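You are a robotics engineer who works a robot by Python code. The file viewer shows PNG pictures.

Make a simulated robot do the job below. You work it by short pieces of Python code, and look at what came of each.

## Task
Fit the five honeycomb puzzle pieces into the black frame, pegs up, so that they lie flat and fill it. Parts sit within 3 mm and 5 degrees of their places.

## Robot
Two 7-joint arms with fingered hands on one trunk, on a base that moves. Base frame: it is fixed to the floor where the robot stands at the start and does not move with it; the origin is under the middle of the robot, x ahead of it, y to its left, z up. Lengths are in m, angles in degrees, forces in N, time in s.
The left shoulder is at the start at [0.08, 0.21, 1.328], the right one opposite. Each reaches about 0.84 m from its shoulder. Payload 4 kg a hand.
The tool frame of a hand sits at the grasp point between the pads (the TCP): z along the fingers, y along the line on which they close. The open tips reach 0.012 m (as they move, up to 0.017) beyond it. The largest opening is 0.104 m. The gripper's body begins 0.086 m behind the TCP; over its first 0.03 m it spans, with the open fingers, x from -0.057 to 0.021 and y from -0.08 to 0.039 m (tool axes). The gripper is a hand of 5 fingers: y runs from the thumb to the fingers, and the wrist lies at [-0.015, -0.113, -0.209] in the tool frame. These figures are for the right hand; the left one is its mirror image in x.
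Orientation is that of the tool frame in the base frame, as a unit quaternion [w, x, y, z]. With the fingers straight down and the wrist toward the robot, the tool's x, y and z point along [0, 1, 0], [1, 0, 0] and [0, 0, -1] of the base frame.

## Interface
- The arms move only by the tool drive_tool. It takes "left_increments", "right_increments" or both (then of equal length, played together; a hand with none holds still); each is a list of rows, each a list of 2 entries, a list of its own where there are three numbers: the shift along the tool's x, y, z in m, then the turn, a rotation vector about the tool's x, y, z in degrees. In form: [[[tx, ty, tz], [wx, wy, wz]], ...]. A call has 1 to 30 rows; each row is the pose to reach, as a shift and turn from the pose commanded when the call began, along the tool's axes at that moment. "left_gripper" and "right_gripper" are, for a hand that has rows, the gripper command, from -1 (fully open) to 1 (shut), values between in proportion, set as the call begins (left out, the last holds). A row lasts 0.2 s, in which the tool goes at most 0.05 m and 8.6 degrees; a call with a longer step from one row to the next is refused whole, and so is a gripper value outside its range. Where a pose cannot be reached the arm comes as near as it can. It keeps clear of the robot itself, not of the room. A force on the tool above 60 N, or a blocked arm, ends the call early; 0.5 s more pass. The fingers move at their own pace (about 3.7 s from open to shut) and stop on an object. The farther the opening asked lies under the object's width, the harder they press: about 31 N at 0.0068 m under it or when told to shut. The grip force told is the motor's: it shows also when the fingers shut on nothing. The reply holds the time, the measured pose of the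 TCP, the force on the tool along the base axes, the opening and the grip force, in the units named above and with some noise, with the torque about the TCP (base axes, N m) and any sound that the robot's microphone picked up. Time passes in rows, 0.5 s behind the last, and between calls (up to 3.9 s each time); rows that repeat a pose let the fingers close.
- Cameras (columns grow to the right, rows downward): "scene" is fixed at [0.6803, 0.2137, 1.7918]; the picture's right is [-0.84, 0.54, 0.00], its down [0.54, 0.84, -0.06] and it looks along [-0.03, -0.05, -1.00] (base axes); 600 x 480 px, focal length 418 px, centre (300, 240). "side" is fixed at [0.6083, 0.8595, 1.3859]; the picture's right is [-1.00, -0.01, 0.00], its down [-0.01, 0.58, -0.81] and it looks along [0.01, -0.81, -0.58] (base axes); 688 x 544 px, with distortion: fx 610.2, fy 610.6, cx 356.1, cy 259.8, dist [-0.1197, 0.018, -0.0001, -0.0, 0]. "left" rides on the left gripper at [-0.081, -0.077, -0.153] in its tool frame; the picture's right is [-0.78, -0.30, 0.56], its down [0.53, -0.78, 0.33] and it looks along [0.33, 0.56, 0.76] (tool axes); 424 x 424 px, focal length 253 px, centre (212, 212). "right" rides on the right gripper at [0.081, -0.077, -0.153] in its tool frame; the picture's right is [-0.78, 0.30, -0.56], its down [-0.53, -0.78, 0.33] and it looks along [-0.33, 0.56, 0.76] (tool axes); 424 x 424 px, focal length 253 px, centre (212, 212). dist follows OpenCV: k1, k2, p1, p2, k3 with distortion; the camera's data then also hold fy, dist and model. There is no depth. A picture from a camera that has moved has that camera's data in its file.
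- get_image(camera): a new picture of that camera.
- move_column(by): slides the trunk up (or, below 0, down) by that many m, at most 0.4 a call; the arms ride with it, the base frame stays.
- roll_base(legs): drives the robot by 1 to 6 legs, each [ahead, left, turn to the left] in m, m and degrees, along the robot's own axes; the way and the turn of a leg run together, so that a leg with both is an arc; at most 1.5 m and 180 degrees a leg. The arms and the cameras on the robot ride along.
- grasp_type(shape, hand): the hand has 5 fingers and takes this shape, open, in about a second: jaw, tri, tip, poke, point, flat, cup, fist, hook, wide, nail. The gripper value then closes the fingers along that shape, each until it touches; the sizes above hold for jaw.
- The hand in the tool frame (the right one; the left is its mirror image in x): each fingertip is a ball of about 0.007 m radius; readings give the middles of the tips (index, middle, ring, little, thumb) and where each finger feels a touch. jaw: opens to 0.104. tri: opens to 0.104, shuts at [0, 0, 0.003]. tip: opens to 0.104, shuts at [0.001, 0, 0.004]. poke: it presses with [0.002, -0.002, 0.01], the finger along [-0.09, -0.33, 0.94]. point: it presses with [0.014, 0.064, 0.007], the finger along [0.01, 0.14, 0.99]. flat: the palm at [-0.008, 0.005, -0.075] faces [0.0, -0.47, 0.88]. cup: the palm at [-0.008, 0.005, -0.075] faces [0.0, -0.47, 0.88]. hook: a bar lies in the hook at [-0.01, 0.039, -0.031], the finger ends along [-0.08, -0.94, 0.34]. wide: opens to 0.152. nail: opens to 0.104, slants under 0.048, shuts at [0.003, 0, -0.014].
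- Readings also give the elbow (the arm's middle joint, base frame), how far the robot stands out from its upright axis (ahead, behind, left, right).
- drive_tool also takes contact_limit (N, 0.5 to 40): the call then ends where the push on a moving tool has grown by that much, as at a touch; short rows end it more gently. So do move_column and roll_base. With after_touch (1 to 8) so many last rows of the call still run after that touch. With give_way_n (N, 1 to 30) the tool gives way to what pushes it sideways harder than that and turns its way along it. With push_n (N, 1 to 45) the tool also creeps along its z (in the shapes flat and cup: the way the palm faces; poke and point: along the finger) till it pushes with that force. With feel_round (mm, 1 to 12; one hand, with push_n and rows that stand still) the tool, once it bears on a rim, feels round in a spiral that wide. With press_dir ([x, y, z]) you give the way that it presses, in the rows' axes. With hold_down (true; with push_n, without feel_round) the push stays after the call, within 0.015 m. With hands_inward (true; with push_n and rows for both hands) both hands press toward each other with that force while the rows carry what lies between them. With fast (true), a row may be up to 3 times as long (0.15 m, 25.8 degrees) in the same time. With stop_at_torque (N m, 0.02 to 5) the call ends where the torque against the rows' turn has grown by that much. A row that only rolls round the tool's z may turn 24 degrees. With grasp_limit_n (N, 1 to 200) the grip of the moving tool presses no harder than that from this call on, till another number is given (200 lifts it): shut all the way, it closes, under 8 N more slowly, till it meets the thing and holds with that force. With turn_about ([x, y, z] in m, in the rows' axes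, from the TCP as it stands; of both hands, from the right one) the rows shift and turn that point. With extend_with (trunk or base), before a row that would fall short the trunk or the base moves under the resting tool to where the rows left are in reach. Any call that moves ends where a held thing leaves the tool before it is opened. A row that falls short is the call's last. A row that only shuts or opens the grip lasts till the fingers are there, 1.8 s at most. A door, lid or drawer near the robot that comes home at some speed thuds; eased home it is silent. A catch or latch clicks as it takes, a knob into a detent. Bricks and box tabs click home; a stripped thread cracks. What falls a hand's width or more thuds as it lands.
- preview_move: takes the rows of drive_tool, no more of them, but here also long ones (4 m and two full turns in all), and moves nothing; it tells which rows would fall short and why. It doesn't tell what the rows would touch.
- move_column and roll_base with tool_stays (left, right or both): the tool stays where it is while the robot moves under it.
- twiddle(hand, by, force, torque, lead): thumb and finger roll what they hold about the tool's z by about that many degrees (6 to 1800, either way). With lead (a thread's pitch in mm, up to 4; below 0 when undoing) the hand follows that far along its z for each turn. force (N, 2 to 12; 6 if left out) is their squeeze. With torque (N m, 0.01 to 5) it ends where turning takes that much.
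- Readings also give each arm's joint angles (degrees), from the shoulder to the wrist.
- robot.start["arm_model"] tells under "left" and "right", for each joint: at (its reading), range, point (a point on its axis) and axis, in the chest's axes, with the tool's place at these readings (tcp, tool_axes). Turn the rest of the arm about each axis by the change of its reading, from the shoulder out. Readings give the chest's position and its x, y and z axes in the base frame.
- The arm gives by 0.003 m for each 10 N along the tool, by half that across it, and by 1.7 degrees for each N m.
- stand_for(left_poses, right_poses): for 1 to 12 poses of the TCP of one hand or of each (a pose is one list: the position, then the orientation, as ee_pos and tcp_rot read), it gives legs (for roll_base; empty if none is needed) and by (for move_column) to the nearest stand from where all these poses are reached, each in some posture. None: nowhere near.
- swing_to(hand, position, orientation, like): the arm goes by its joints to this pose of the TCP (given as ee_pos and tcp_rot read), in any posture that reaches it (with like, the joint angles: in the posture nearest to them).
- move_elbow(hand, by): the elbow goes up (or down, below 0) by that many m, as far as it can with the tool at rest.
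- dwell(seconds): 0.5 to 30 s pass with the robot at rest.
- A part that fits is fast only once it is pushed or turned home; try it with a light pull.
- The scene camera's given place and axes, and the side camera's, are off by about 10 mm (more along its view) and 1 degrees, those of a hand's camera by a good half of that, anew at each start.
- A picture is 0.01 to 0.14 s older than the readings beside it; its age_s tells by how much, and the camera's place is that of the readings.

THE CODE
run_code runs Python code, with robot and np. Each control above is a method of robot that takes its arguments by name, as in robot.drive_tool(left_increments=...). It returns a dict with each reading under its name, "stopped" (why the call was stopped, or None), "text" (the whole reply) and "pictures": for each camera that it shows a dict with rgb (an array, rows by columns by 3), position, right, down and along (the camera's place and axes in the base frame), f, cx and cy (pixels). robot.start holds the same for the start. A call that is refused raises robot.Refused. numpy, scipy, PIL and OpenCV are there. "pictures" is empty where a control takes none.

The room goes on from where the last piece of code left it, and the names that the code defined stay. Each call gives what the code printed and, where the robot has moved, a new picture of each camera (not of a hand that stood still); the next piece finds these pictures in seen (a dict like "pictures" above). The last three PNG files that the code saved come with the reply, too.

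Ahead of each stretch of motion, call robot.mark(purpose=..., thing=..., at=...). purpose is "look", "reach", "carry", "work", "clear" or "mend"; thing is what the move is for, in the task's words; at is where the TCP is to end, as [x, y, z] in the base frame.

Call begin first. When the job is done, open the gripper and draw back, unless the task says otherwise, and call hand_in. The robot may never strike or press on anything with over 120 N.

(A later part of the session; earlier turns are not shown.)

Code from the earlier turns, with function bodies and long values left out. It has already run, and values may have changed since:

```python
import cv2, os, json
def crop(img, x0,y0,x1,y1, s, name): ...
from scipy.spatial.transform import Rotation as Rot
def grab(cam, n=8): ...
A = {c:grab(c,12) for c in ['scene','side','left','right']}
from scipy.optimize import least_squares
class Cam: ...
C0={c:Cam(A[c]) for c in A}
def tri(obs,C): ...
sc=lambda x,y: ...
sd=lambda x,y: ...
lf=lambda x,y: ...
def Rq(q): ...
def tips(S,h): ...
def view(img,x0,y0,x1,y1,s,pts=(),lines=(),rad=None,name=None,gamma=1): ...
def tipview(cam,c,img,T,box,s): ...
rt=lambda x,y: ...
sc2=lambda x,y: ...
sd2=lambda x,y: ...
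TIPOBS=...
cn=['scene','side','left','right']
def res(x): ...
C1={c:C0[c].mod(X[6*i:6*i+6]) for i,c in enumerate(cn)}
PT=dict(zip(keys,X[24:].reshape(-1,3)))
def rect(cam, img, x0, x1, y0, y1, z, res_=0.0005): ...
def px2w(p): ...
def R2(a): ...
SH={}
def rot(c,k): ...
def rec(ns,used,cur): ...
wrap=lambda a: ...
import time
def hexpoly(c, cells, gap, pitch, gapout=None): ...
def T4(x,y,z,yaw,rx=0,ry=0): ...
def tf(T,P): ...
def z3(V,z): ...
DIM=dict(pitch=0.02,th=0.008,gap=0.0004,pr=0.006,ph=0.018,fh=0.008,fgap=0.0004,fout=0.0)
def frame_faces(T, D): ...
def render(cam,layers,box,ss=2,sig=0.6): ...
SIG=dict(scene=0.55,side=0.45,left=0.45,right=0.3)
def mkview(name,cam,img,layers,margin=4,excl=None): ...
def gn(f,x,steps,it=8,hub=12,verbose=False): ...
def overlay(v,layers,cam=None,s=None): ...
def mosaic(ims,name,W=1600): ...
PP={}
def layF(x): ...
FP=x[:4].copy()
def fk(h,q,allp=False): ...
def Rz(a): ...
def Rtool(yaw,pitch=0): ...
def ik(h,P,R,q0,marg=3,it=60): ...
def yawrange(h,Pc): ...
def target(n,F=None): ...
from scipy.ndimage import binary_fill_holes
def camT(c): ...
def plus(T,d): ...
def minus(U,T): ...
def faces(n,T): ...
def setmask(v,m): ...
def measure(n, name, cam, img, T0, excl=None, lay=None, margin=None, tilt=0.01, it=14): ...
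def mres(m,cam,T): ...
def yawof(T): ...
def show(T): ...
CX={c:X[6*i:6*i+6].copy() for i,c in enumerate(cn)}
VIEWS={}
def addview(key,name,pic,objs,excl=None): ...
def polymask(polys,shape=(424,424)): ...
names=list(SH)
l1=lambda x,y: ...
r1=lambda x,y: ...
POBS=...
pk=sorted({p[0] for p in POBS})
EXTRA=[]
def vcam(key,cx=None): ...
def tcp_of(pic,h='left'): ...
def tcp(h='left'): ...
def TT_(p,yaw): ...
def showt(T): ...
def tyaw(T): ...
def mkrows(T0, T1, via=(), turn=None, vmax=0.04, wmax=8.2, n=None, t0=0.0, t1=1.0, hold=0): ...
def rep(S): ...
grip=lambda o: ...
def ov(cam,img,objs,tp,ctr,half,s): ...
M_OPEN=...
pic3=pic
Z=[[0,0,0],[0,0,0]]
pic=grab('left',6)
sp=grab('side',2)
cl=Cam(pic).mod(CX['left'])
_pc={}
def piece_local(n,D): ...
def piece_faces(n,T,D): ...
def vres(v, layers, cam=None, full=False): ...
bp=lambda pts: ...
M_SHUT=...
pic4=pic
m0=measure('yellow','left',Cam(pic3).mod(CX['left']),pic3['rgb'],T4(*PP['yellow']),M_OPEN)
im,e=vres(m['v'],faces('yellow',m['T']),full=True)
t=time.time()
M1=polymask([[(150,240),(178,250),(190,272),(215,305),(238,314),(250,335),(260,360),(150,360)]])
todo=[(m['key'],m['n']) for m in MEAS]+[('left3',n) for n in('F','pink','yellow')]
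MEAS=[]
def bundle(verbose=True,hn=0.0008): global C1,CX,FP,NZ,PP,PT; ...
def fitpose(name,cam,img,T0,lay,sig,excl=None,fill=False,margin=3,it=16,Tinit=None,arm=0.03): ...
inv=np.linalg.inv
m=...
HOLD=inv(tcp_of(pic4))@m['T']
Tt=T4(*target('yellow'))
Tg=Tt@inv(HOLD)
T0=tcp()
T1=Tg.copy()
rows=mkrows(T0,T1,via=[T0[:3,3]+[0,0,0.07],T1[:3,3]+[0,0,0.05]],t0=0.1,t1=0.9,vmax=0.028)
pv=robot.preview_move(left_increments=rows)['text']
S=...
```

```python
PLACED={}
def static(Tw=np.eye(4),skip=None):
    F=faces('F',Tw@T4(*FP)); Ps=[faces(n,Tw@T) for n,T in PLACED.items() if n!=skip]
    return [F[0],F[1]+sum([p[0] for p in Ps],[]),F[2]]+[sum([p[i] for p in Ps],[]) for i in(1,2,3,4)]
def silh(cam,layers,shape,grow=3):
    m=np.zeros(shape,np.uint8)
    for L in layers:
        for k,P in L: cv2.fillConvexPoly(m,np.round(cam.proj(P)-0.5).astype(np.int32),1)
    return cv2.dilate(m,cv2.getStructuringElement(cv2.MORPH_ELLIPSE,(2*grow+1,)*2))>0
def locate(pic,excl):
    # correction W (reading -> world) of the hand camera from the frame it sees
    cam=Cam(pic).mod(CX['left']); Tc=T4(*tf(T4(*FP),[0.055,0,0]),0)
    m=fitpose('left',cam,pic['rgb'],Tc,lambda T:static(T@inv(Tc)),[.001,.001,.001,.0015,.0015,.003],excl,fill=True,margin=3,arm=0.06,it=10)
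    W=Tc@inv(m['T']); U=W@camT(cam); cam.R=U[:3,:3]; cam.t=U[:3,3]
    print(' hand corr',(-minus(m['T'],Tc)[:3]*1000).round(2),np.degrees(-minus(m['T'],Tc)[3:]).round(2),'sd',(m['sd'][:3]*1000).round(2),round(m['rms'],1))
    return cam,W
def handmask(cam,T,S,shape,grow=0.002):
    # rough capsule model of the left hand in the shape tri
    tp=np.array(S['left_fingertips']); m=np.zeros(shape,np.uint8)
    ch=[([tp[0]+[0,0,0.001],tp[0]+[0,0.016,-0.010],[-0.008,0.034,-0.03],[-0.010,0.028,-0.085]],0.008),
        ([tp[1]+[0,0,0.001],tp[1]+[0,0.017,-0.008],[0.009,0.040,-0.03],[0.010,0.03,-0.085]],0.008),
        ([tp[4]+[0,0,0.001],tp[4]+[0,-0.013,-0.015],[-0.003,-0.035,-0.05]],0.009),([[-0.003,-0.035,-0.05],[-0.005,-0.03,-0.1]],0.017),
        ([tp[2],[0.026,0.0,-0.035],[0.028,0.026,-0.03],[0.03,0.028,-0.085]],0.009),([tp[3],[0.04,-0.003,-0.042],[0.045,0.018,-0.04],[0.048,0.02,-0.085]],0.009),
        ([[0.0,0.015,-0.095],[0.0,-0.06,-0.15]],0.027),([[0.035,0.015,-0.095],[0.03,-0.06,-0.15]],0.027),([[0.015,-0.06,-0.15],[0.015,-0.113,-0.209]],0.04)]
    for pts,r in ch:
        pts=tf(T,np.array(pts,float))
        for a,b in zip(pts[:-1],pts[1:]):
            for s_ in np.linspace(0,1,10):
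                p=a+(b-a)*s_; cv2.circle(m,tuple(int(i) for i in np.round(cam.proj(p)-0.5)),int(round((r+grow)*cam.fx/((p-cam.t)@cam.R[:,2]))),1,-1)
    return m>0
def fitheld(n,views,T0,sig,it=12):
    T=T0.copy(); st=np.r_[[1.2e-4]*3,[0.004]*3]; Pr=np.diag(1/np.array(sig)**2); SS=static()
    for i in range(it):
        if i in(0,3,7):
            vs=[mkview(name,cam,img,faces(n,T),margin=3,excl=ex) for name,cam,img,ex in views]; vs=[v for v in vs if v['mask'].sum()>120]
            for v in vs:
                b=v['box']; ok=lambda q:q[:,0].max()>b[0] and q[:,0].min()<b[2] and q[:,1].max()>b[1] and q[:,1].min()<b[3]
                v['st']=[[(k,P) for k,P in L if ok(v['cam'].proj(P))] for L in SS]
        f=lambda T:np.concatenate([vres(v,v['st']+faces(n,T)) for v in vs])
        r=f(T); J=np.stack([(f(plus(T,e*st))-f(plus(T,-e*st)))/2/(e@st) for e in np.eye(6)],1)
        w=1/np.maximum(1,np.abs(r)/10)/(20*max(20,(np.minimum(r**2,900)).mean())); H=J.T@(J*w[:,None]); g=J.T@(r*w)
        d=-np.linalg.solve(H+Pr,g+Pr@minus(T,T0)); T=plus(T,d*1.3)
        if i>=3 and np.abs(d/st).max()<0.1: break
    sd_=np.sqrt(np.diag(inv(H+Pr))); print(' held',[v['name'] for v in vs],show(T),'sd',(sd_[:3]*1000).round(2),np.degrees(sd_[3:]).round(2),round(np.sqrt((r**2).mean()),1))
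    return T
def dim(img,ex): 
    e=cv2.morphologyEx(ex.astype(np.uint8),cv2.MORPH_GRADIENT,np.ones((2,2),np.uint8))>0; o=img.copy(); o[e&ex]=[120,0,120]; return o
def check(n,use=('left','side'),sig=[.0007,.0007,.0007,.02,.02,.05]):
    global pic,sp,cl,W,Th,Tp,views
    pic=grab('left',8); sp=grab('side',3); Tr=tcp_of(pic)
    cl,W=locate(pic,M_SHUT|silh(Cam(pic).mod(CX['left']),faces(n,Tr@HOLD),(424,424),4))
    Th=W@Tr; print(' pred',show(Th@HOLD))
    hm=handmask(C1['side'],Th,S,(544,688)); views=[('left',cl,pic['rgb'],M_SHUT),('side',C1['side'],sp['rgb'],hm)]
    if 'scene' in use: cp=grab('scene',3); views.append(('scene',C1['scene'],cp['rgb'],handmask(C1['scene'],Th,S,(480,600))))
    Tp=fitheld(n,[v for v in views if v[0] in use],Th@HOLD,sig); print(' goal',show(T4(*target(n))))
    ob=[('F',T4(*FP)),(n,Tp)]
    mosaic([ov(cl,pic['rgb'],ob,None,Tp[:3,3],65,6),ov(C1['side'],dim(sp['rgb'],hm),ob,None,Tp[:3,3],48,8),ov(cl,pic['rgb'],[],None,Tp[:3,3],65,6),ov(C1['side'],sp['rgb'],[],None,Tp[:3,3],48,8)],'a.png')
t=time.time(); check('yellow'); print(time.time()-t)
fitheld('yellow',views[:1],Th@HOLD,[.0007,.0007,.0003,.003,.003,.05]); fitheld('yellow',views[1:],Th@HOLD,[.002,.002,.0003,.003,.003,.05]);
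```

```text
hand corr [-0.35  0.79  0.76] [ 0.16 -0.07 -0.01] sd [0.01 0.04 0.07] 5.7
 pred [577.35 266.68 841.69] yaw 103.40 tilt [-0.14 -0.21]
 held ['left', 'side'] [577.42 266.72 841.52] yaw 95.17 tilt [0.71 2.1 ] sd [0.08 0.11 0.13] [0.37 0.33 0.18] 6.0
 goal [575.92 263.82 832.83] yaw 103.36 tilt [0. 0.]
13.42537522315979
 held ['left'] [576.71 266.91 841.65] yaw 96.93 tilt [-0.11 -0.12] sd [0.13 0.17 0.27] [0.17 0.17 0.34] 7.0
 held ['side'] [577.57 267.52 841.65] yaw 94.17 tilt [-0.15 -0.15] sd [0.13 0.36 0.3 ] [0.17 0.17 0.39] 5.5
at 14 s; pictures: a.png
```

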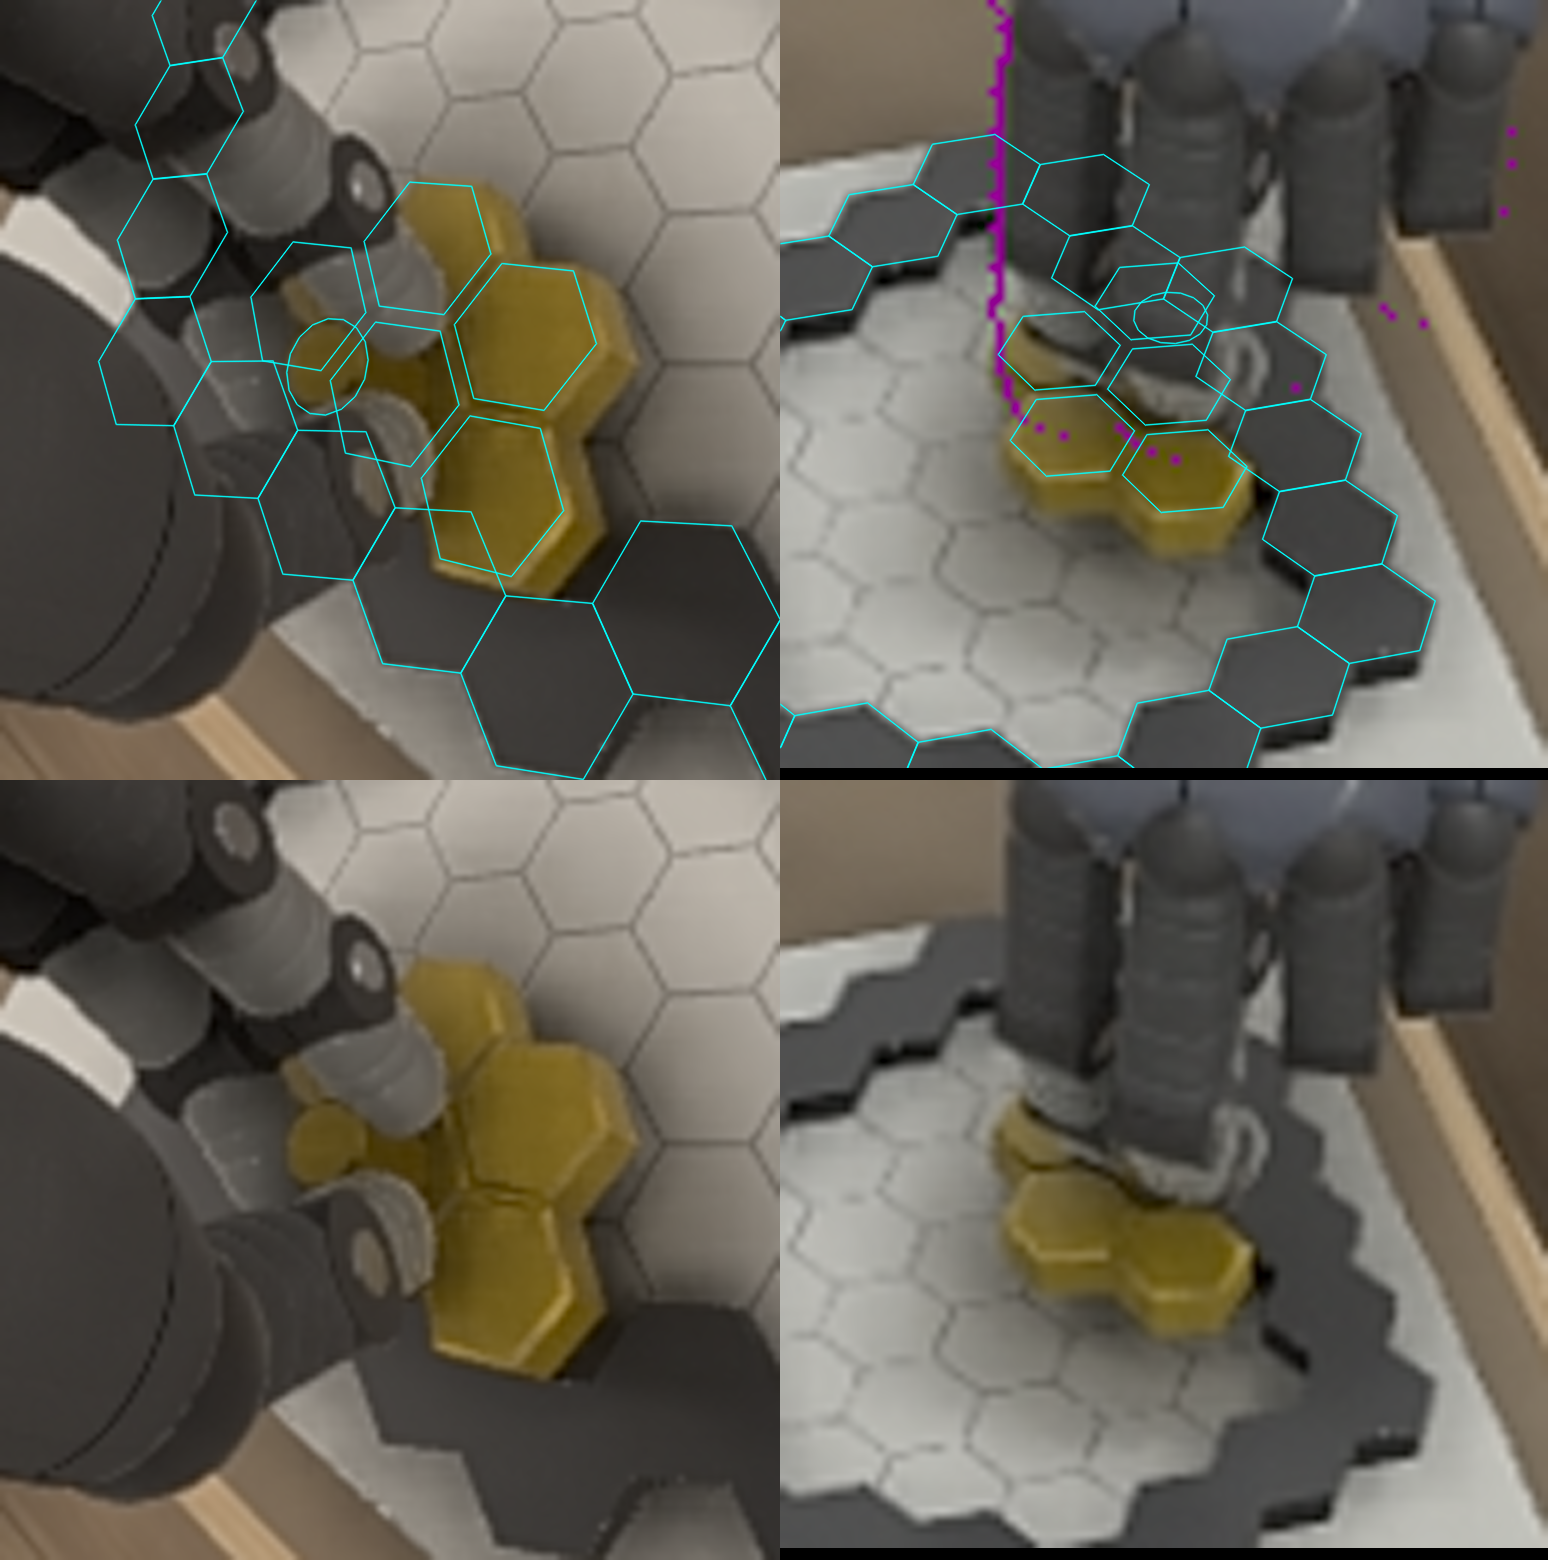

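```python
old=pic
M_SHUT|=polymask([[(180,240),(200,240),(205,270),(185,275)]])
HOLD=inv(Th)@Tp
check('yellow',sig=[.002,.002,.002,.06,.06,.1]); print(np.abs(old['rgb']-pic['rgb'])[220:300,200:270].mean(), showt(tcp_of(pic)))
for i in range(2): Tp=fitheld('yellow',views,Tp,[.002,.002,.002,.06,.06,.1])
print((inv(Th)@Tp).round(4))
ob=[('yellow',Tp)]
mosaic([ov(cl,pic['rgb'],ob,None,Tp[:3,3],48,8),ov(C1['side'],sp['rgb'],ob,None,Tp[:3,3],32,12),view(pic4['rgb'],170,200,270,300,8,gamma=0.6),view(pic['rgb'],170,200,270,300,8,gamma=0.6)],'a.png')
```

```text
hand corr [-0.35  0.8   0.76] [ 0.16 -0.07 -0.01] sd [0.01 0.04 0.07] 5.6
 pred [577.42 266.72 841.51] yaw 95.17 tilt [0.71 2.1 ]
 held ['left', 'side'] [577.69 265.85 841.88] yaw 94.73 tilt [-0.02  5.1 ] sd [0.06 0.1  0.12] [0.38 0.38 0.18] 5.1
 goal [575.92 263.82 832.83] yaw 103.36 tilt [0. 0.]
0.47704613 [578.47 265.18 855.06] yaw 71.25 tilt [-0.16  0.29]
 held ['left', 'side'] [577.7  265.83 841.89] yaw 94.75 tilt [-0.03  5.18] sd [0.06 0.1  0.12] [0.37 0.38 0.18] 5.1
 held ['left', 'side'] [577.7  265.83 841.89] yaw 94.75 tilt [-0.03  5.18] sd [0.06 0.1  0.12] [0.37 0.38 0.18] 5.1
[[ 3.980e-01  9.170e-01  2.510e-02  4.000e-04]
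 [ 9.132e-01 -3.987e-01  8.460e-02 -2.000e-04]
 [ 8.760e-02 -1.080e-02 -9.961e-01  1.390e-02]
 [ 0.000e+00  0.000e+00  0.000e+00  1.000e+00]]
at 14 s; pictures: a.png
```

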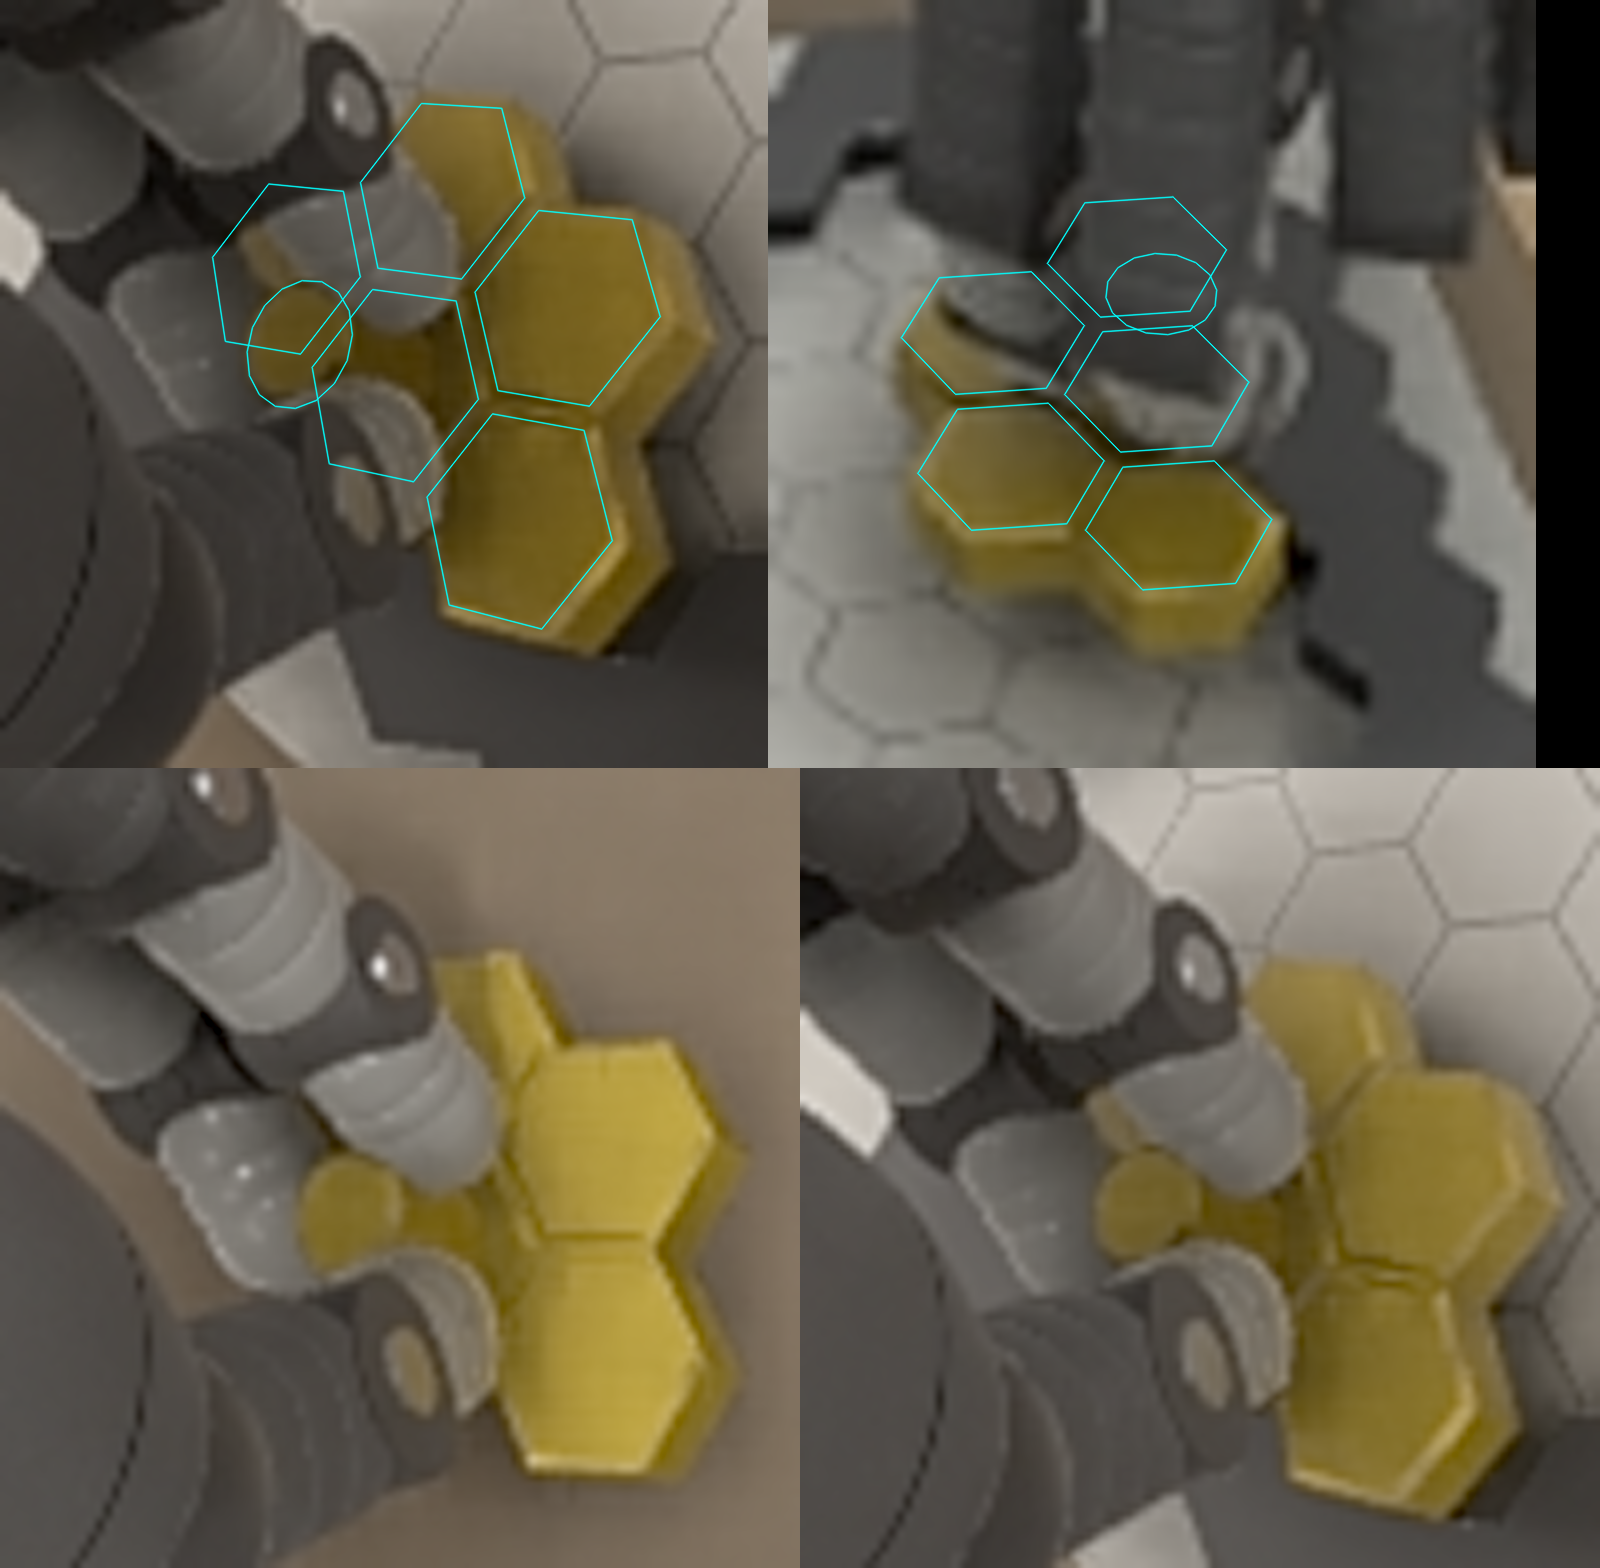

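```python
def moveheld(Tgoal,n=None,**kw):
    # rows that take the held piece from its measured pose Tp to Tgoal
    return mkrows(Th,Tgoal@inv(Tp)@Th,n=n,**kw)
HOLD=inv(Th)@Tp
G=T4(*target('yellow')); G[:3,3]+=[0.0006*np.cos(np.radians(43)),0.0006*np.sin(np.radians(43)),0.008]
S=robot.drive_tool(left_increments=moveheld(G,n=4)); rep(S); print(show(G))
check('yellow',sig=[.002,.002,.002,.06,.06,.1]); print((inv(Th)@Tp).round(4))
```

```text
stopped None t 15.6 F [0.3, -0.5, -0.2] M [-0.01, -0.04, 0.01] open 0.0035 grip 9.8 q [31.3, -24.0, -29.6, 106.2, -53.7, -78.5, 82.9]
 tips [[-0.0083, 0.0084, 0.0043], [0.0085, 0.0062, 0.0036], [0.0005, -0.0102, 0.0026]] {'left_touch': [[-0.0048, 0.0047, 0.0036], [0.0046, 0.0044, 0.0028], None, None, [-0.0007, -0.0041, 0.0037]], "left joints allow a turn about the tool's z of": [230.0, -40.0]}
 tcp [576.9  261.69 854.81] yaw 79.78 tilt [ 0.13 -5.17] [0.5748, 0.2623, 0.8545] chest [0.2832, -0.0314, 1.3272]
[576.36 264.23 840.83] yaw 103.36 tilt [0. 0.]
 hand corr [-0.22  1.49  0.27] [ 0.15  0.01 -0.06] sd [0.01 0.04 0.06] 6.0
 pred [576.21 264.31 841.25] yaw 103.23 tilt [-0.42 -0.29]
 held ['left', 'side'] [575.96 264.52 841.27] yaw 104.07 tilt [-1.03 -1.4 ] sd [0.06 0.1  0.11] [0.3  0.35 0.19] 5.3
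 goal [575.92 263.82 832.83] yaw 103.36 tilt [0. 0.]
[[ 4.118e-01  9.107e-01  3.220e-02  7.000e-04]
 [ 9.085e-01 -4.131e-01  6.380e-02 -0.000e+00]
 [ 7.140e-02  3.000e-03 -9.974e-01  1.390e-02]
 [ 0.000e+00  0.000e+00  0.000e+00  1.000e+00]]
at 16 s; pictures: scene, left, side, a.png
```

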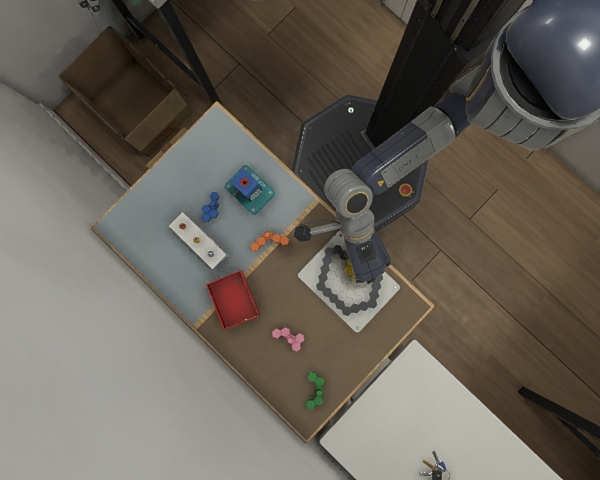

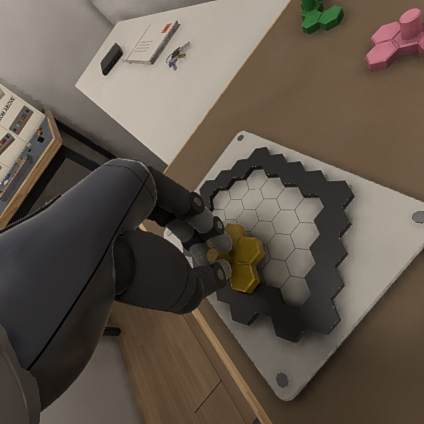

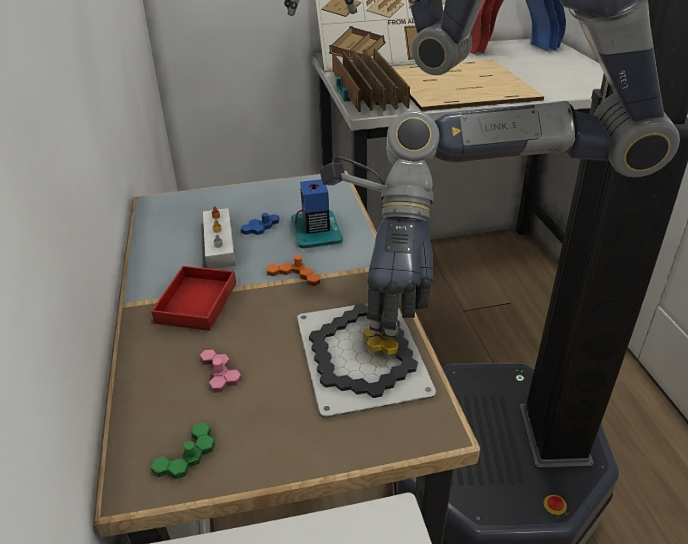

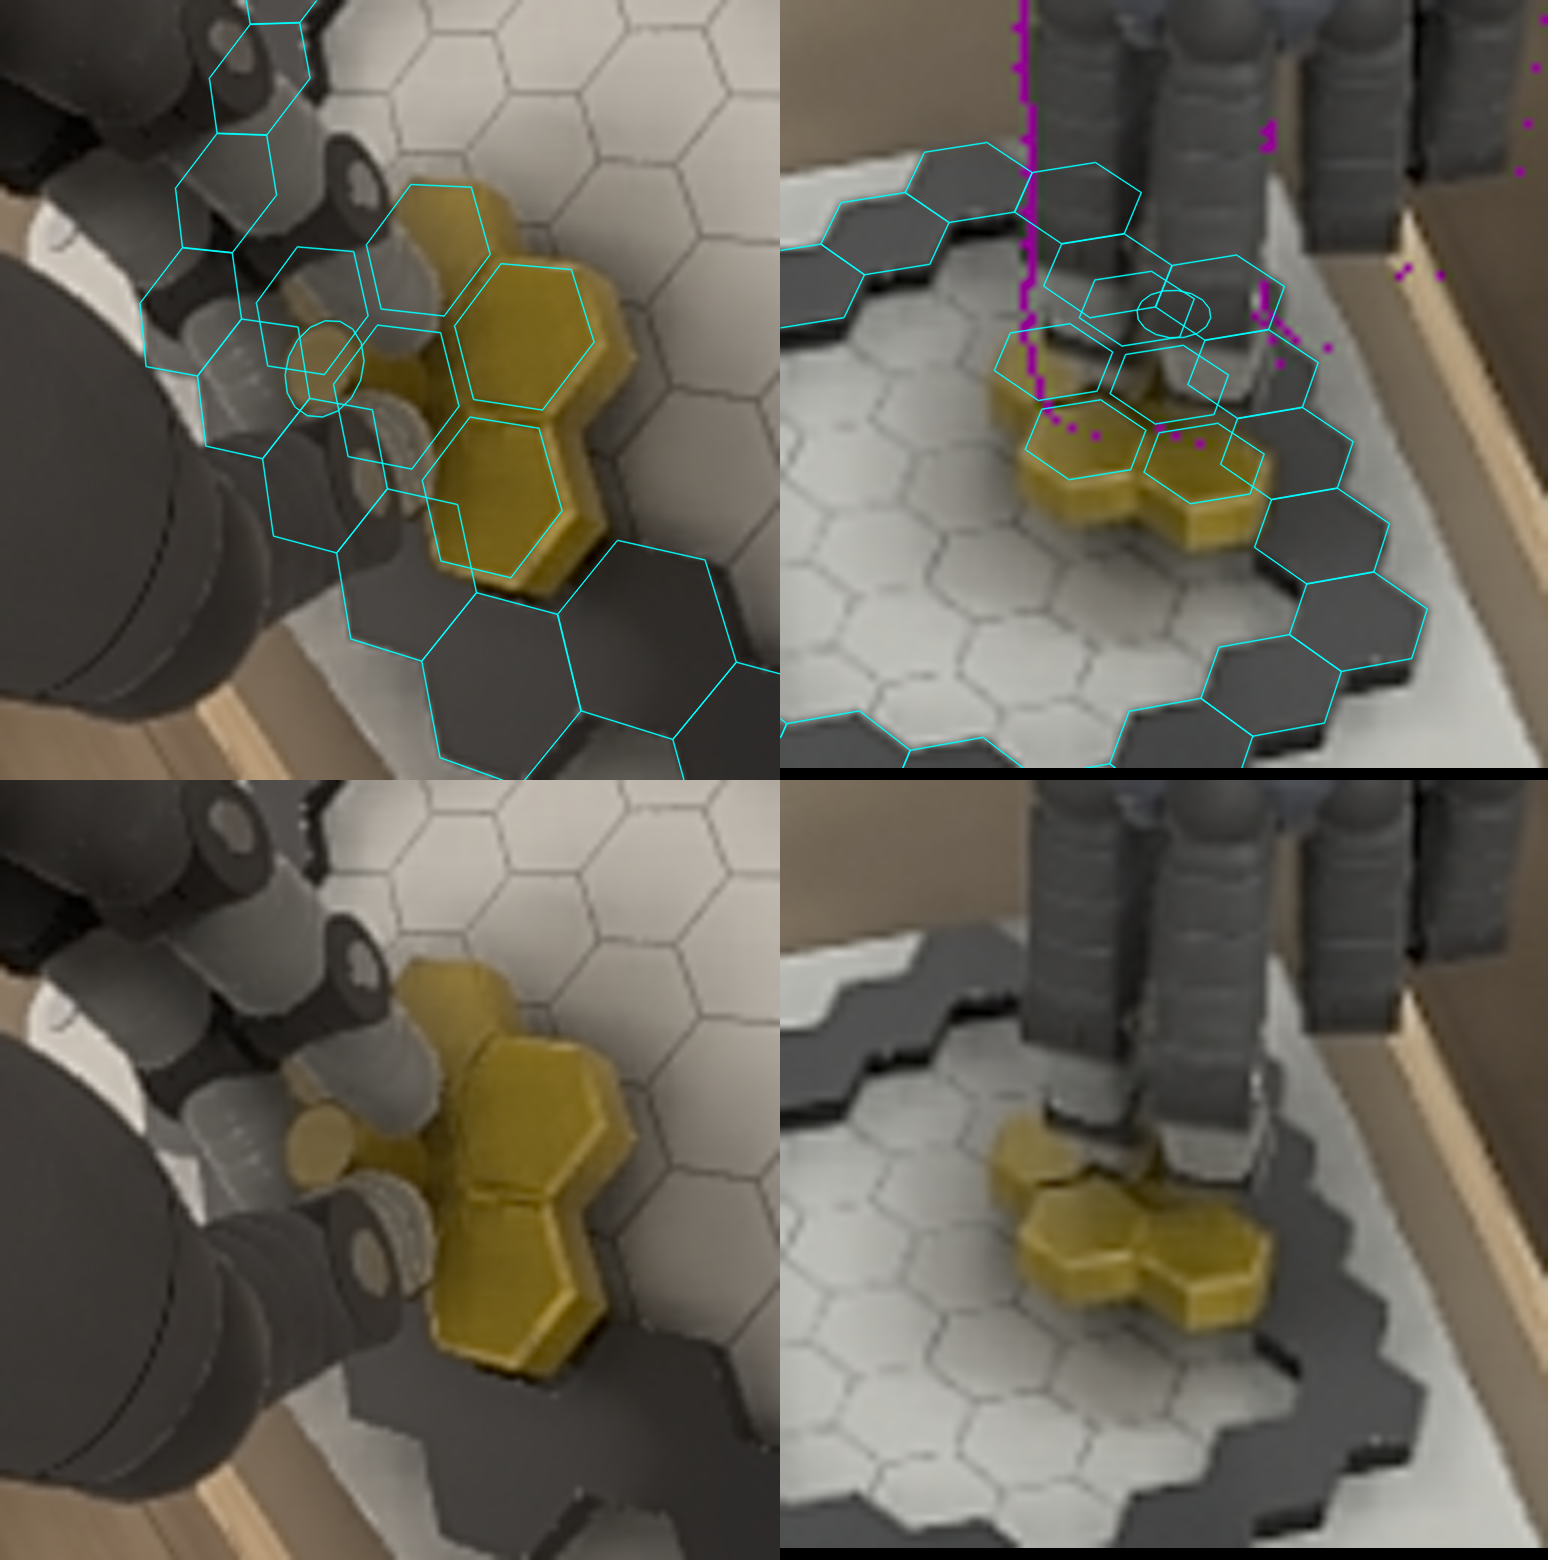

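```python
Tp=plus(Tp,0.4*minus(Th@HOLD,Tp)); HOLD=inv(Th)@Tp
def relrow(Tgoal):
    D=inv(Th)@Tgoal@inv(Tp)@Th; return [D[:3,3].tolist(),Rot.from_matrix(D[:3,:3]).as_rotvec(degrees=True).tolist()]
def up(T,*d):
    U=T.copy(); U[:3,3]+=np.array(d)/1000; return U
G=T4(*target('yellow'))
rows=[relrow(up(G,0.5,0.4,6.8)),relrow(up(G,0.5,0.4,4.5)),relrow(up(G,0.3,0.2,2.2)),relrow(up(G,0,0,0.6)),relrow(up(G,0,0,-0.5))]
S=robot.drive_tool(left_increments=rows,contact_limit=3); rep(S)
check('yellow',sig=[.001,.001,.001,.02,.02,.1]); print((inv(Th)@Tp).round(4))
```

```text
stopped None t 16.8 F [0.2, -0.2, 0.4] M [-0.02, 0.0, -0.01] open 0.0035 grip 10.1 q [31.5, -23.6, -29.0, 105.2, -52.1, -77.8, 81.9]
 tips [[-0.0083, 0.0084, 0.0043], [0.0085, 0.0062, 0.0036], [-0.0003, -0.0084, 0.0027]] {'left_touch': [[-0.006, 0.0058, 0.0038], [0.0054, 0.0042, 0.0035], None, None, [-0.0004, -0.0041, 0.0031]], "left joints allow a turn about the tool's z of": [230.0, -40.0]}
 tcp [575.11 261.35 846.91] yaw 79.29 tilt [ 0.96 -4.05] [0.575, 0.2604, 0.8478] chest [0.2831, -0.0315, 1.3272]
 hand corr [1.23 1.4  0.39] [ 0.25 -0.01 -0.08] sd [0.01 0.03 0.05] 6.0
 pred [575.5  263.76 833.43] yaw 103.26 tilt [0.07 0.08]
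 held ['left', 'side'] [575.44 264.08 833.52] yaw 103.50 tilt [ 0.56 -0.24] sd [0.05 0.1  0.09] [0.31 0.3  0.18] 5.0
 goal [575.92 263.82 832.83] yaw 103.36 tilt [0. 0.]
[[ 4.103e-01  9.117e-01  1.990e-02  7.000e-04]
 [ 9.092e-01 -4.107e-01  6.820e-02  2.000e-04]
 [ 7.040e-02 -9.900e-03 -9.975e-01  1.380e-02]
 [ 0.000e+00  0.000e+00  0.000e+00  1.000e+00]]
at 17 s; pictures: scene, left, side, a.png
```

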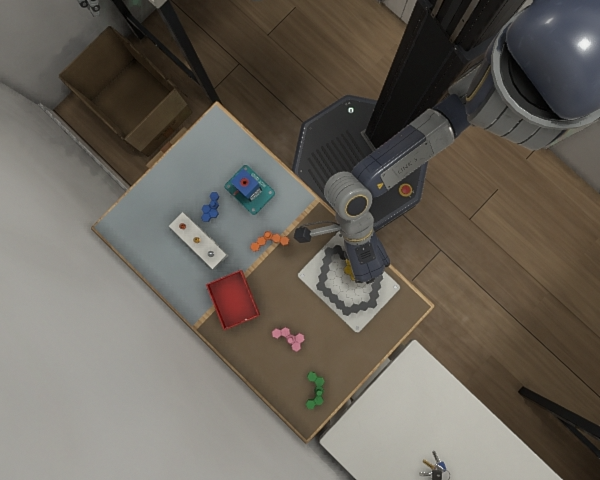

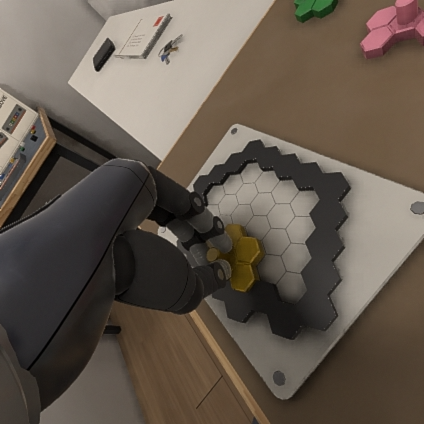

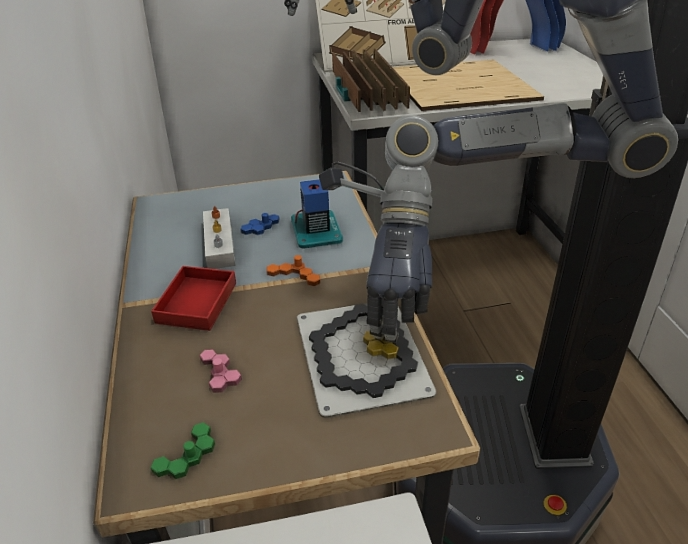

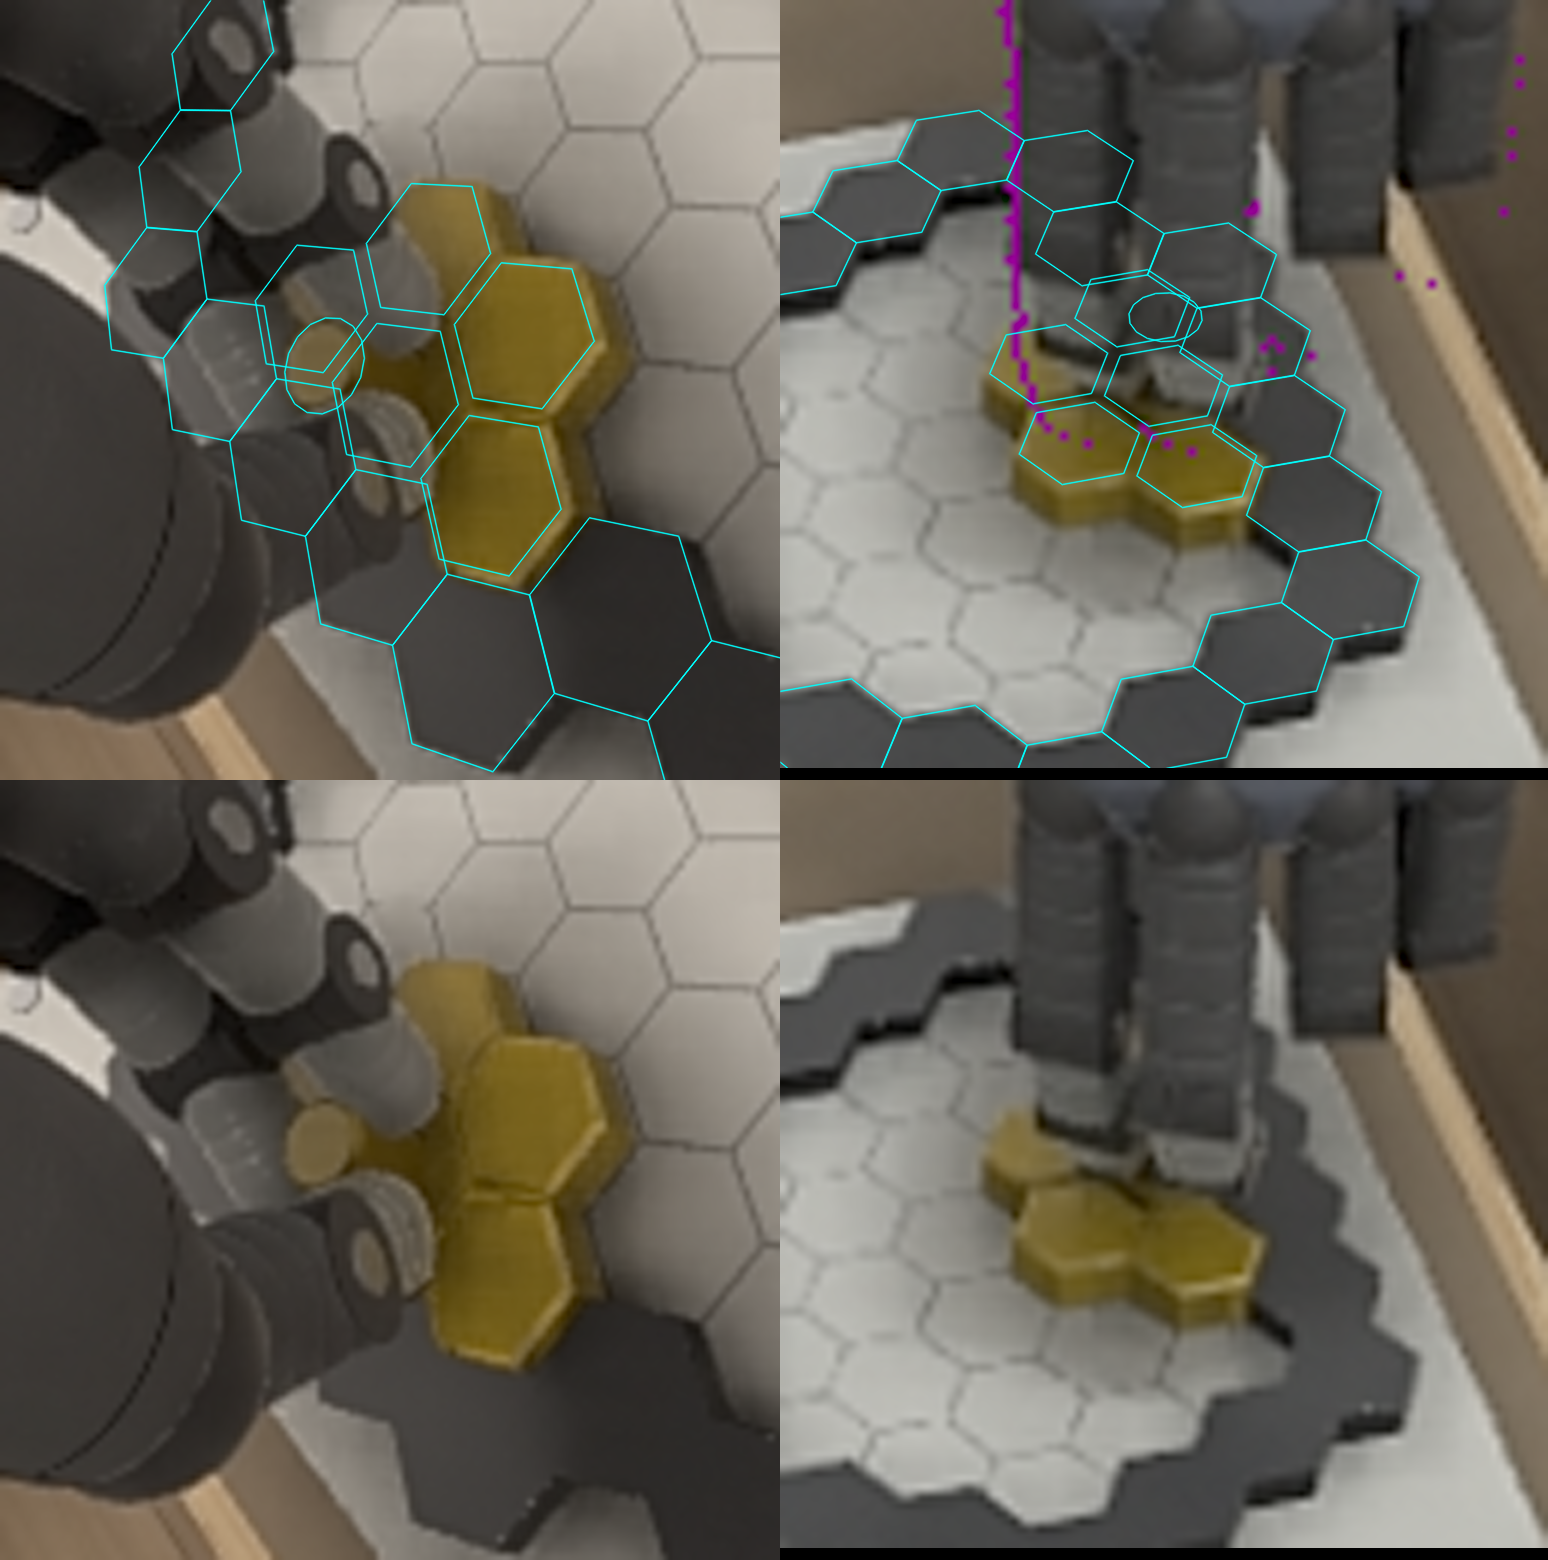

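```python
def wrow(dx,dy,dz): return [(Th[:3,:3].T@np.array([dx,dy,dz])/1000).tolist(),[0,0,0]]
S=robot.drive_tool(left_increments=[wrow(0,-0.2,-0.8),wrow(0,-0.3,-1.4)],contact_limit=2); rep(S)
robot.mark(purpose='clear',thing='yellow puzzle piece',at=Th[:3,3].tolist())
S=robot.drive_tool(left_increments=[Z],left_gripper=grip(0.022)); rep(S)
M_BOTH=M_SHUT|M_OPEN
def checkplaced(n,use=('left','side'),excl=None):
    global pic,sp,cl,W,Th,views
    excl=M_BOTH if excl is None else excl
    pic=grab('left',8); sp=grab('side',3); Tr=tcp_of(pic); G=T4(*target(n)); PLACED.pop(n,None)
    cl,W=locate(pic,excl|silh(Cam(pic).mod(CX['left']),faces(n,G),(424,424),4)); Th=W@Tr
    hm=handmask(C1['side'],Th,S,(544,688)); views=[('left',cl,pic['rgb'],excl),('side',C1['side'],sp['rgb'],hm)]
    T=fitheld(n,[v for v in views if v[0] in use],G,[.002,.002,.001,.01,.01,.1]); print(' goal',show(G)); PLACED[n]=T
    ob=[('F',T4(*FP)),(n,T)]
    mosaic([ov(cl,pic['rgb'],ob,None,G[:3,3],65,6),ov(C1['side'],sp['rgb'],ob,None,G[:3,3],48,8),ov(cl,pic['rgb'],[],None,G[:3,3],65,6),ov(C1['side'],sp['rgb'],[],None,G[:3,3],48,8)],'a.png')
checkplaced('yellow')
```

```text
stopped stopped in row 2 (left hand): the force on the tool changed by as much as was asked; the commanded pose now lies on the row's line, as far along as the tool got t 17.8 F [1.0, -0.3, 1.7] M [-0.02, 0.02, -0.01] open 0.0035 grip 9.8 q [31.5, -23.6, -29.0, 105.1, -52.0, -77.8, 81.8]
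 tips [[-0.0083, 0.0084, 0.0043], [0.0089, 0.0064, 0.002], [0.0002, -0.0097, 0.002]] {'left_touch': [[-0.0039, 0.0051, 0.0045], [0.0057, 0.0043, 0.0032], None, None, [-0.0007, -0.0038, 0.003]], "left joints allow a turn about the tool's z of": [230.0, -40.0], 'stopped in row 2 (left hand)': "the force on the tool changed by as much as was asked; the commanded pose now lies on the row's line, as far along as the tool got"}
 tcp [575.15 261.26 846.82] yaw 79.28 tilt [ 0.95 -4.01] [0.5751, 0.2603, 0.8477] chest [0.283, -0.0316, 1.3272]
stopped None t 19.3 F [-0.2, 0.3, 1.9] M [0.0, -0.04, -0.03] open 0.0234 grip 0.1 q [31.5, -23.6, -29.0, 105.2, -52.0, -77.8, 81.7]
 tips [[-0.0091, 0.0179, 0.0045], [0.0073, 0.0188, 0.0046], [-0.0004, -0.0203, 0.0028]] {'left_mean force': [0.0, 0.19, 1.27], 'left_touch': [None, None, None, None, [-0.0028, -0.0243, 0.0126]], 'right_mean force': [0.14, -0.12, -0.19], "left joints allow a turn about the tool's z of": [230.0, -40.0]}
 tcp [575.19 261.48 847.15] yaw 79.29 tilt [ 0.93 -3.98] [0.5751, 0.2605, 0.848] chest [0.2829, -0.0315, 1.3272]
 hand corr [1.25 1.41 0.45] [ 0.24 -0.01 -0.08] sd [0.01 0.03 0.06] 5.7
 held ['left', 'side'] [575.84 263.42 833.65] yaw 103.79 tilt [ 0.65 -0.54] sd [0.06 0.11 0.12] [0.31 0.31 0.19] 5.0
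 goal [575.92 263.82 832.83] yaw 103.36 tilt [0. 0.]
at 19 s; pictures: scene, left, side, a.png
```

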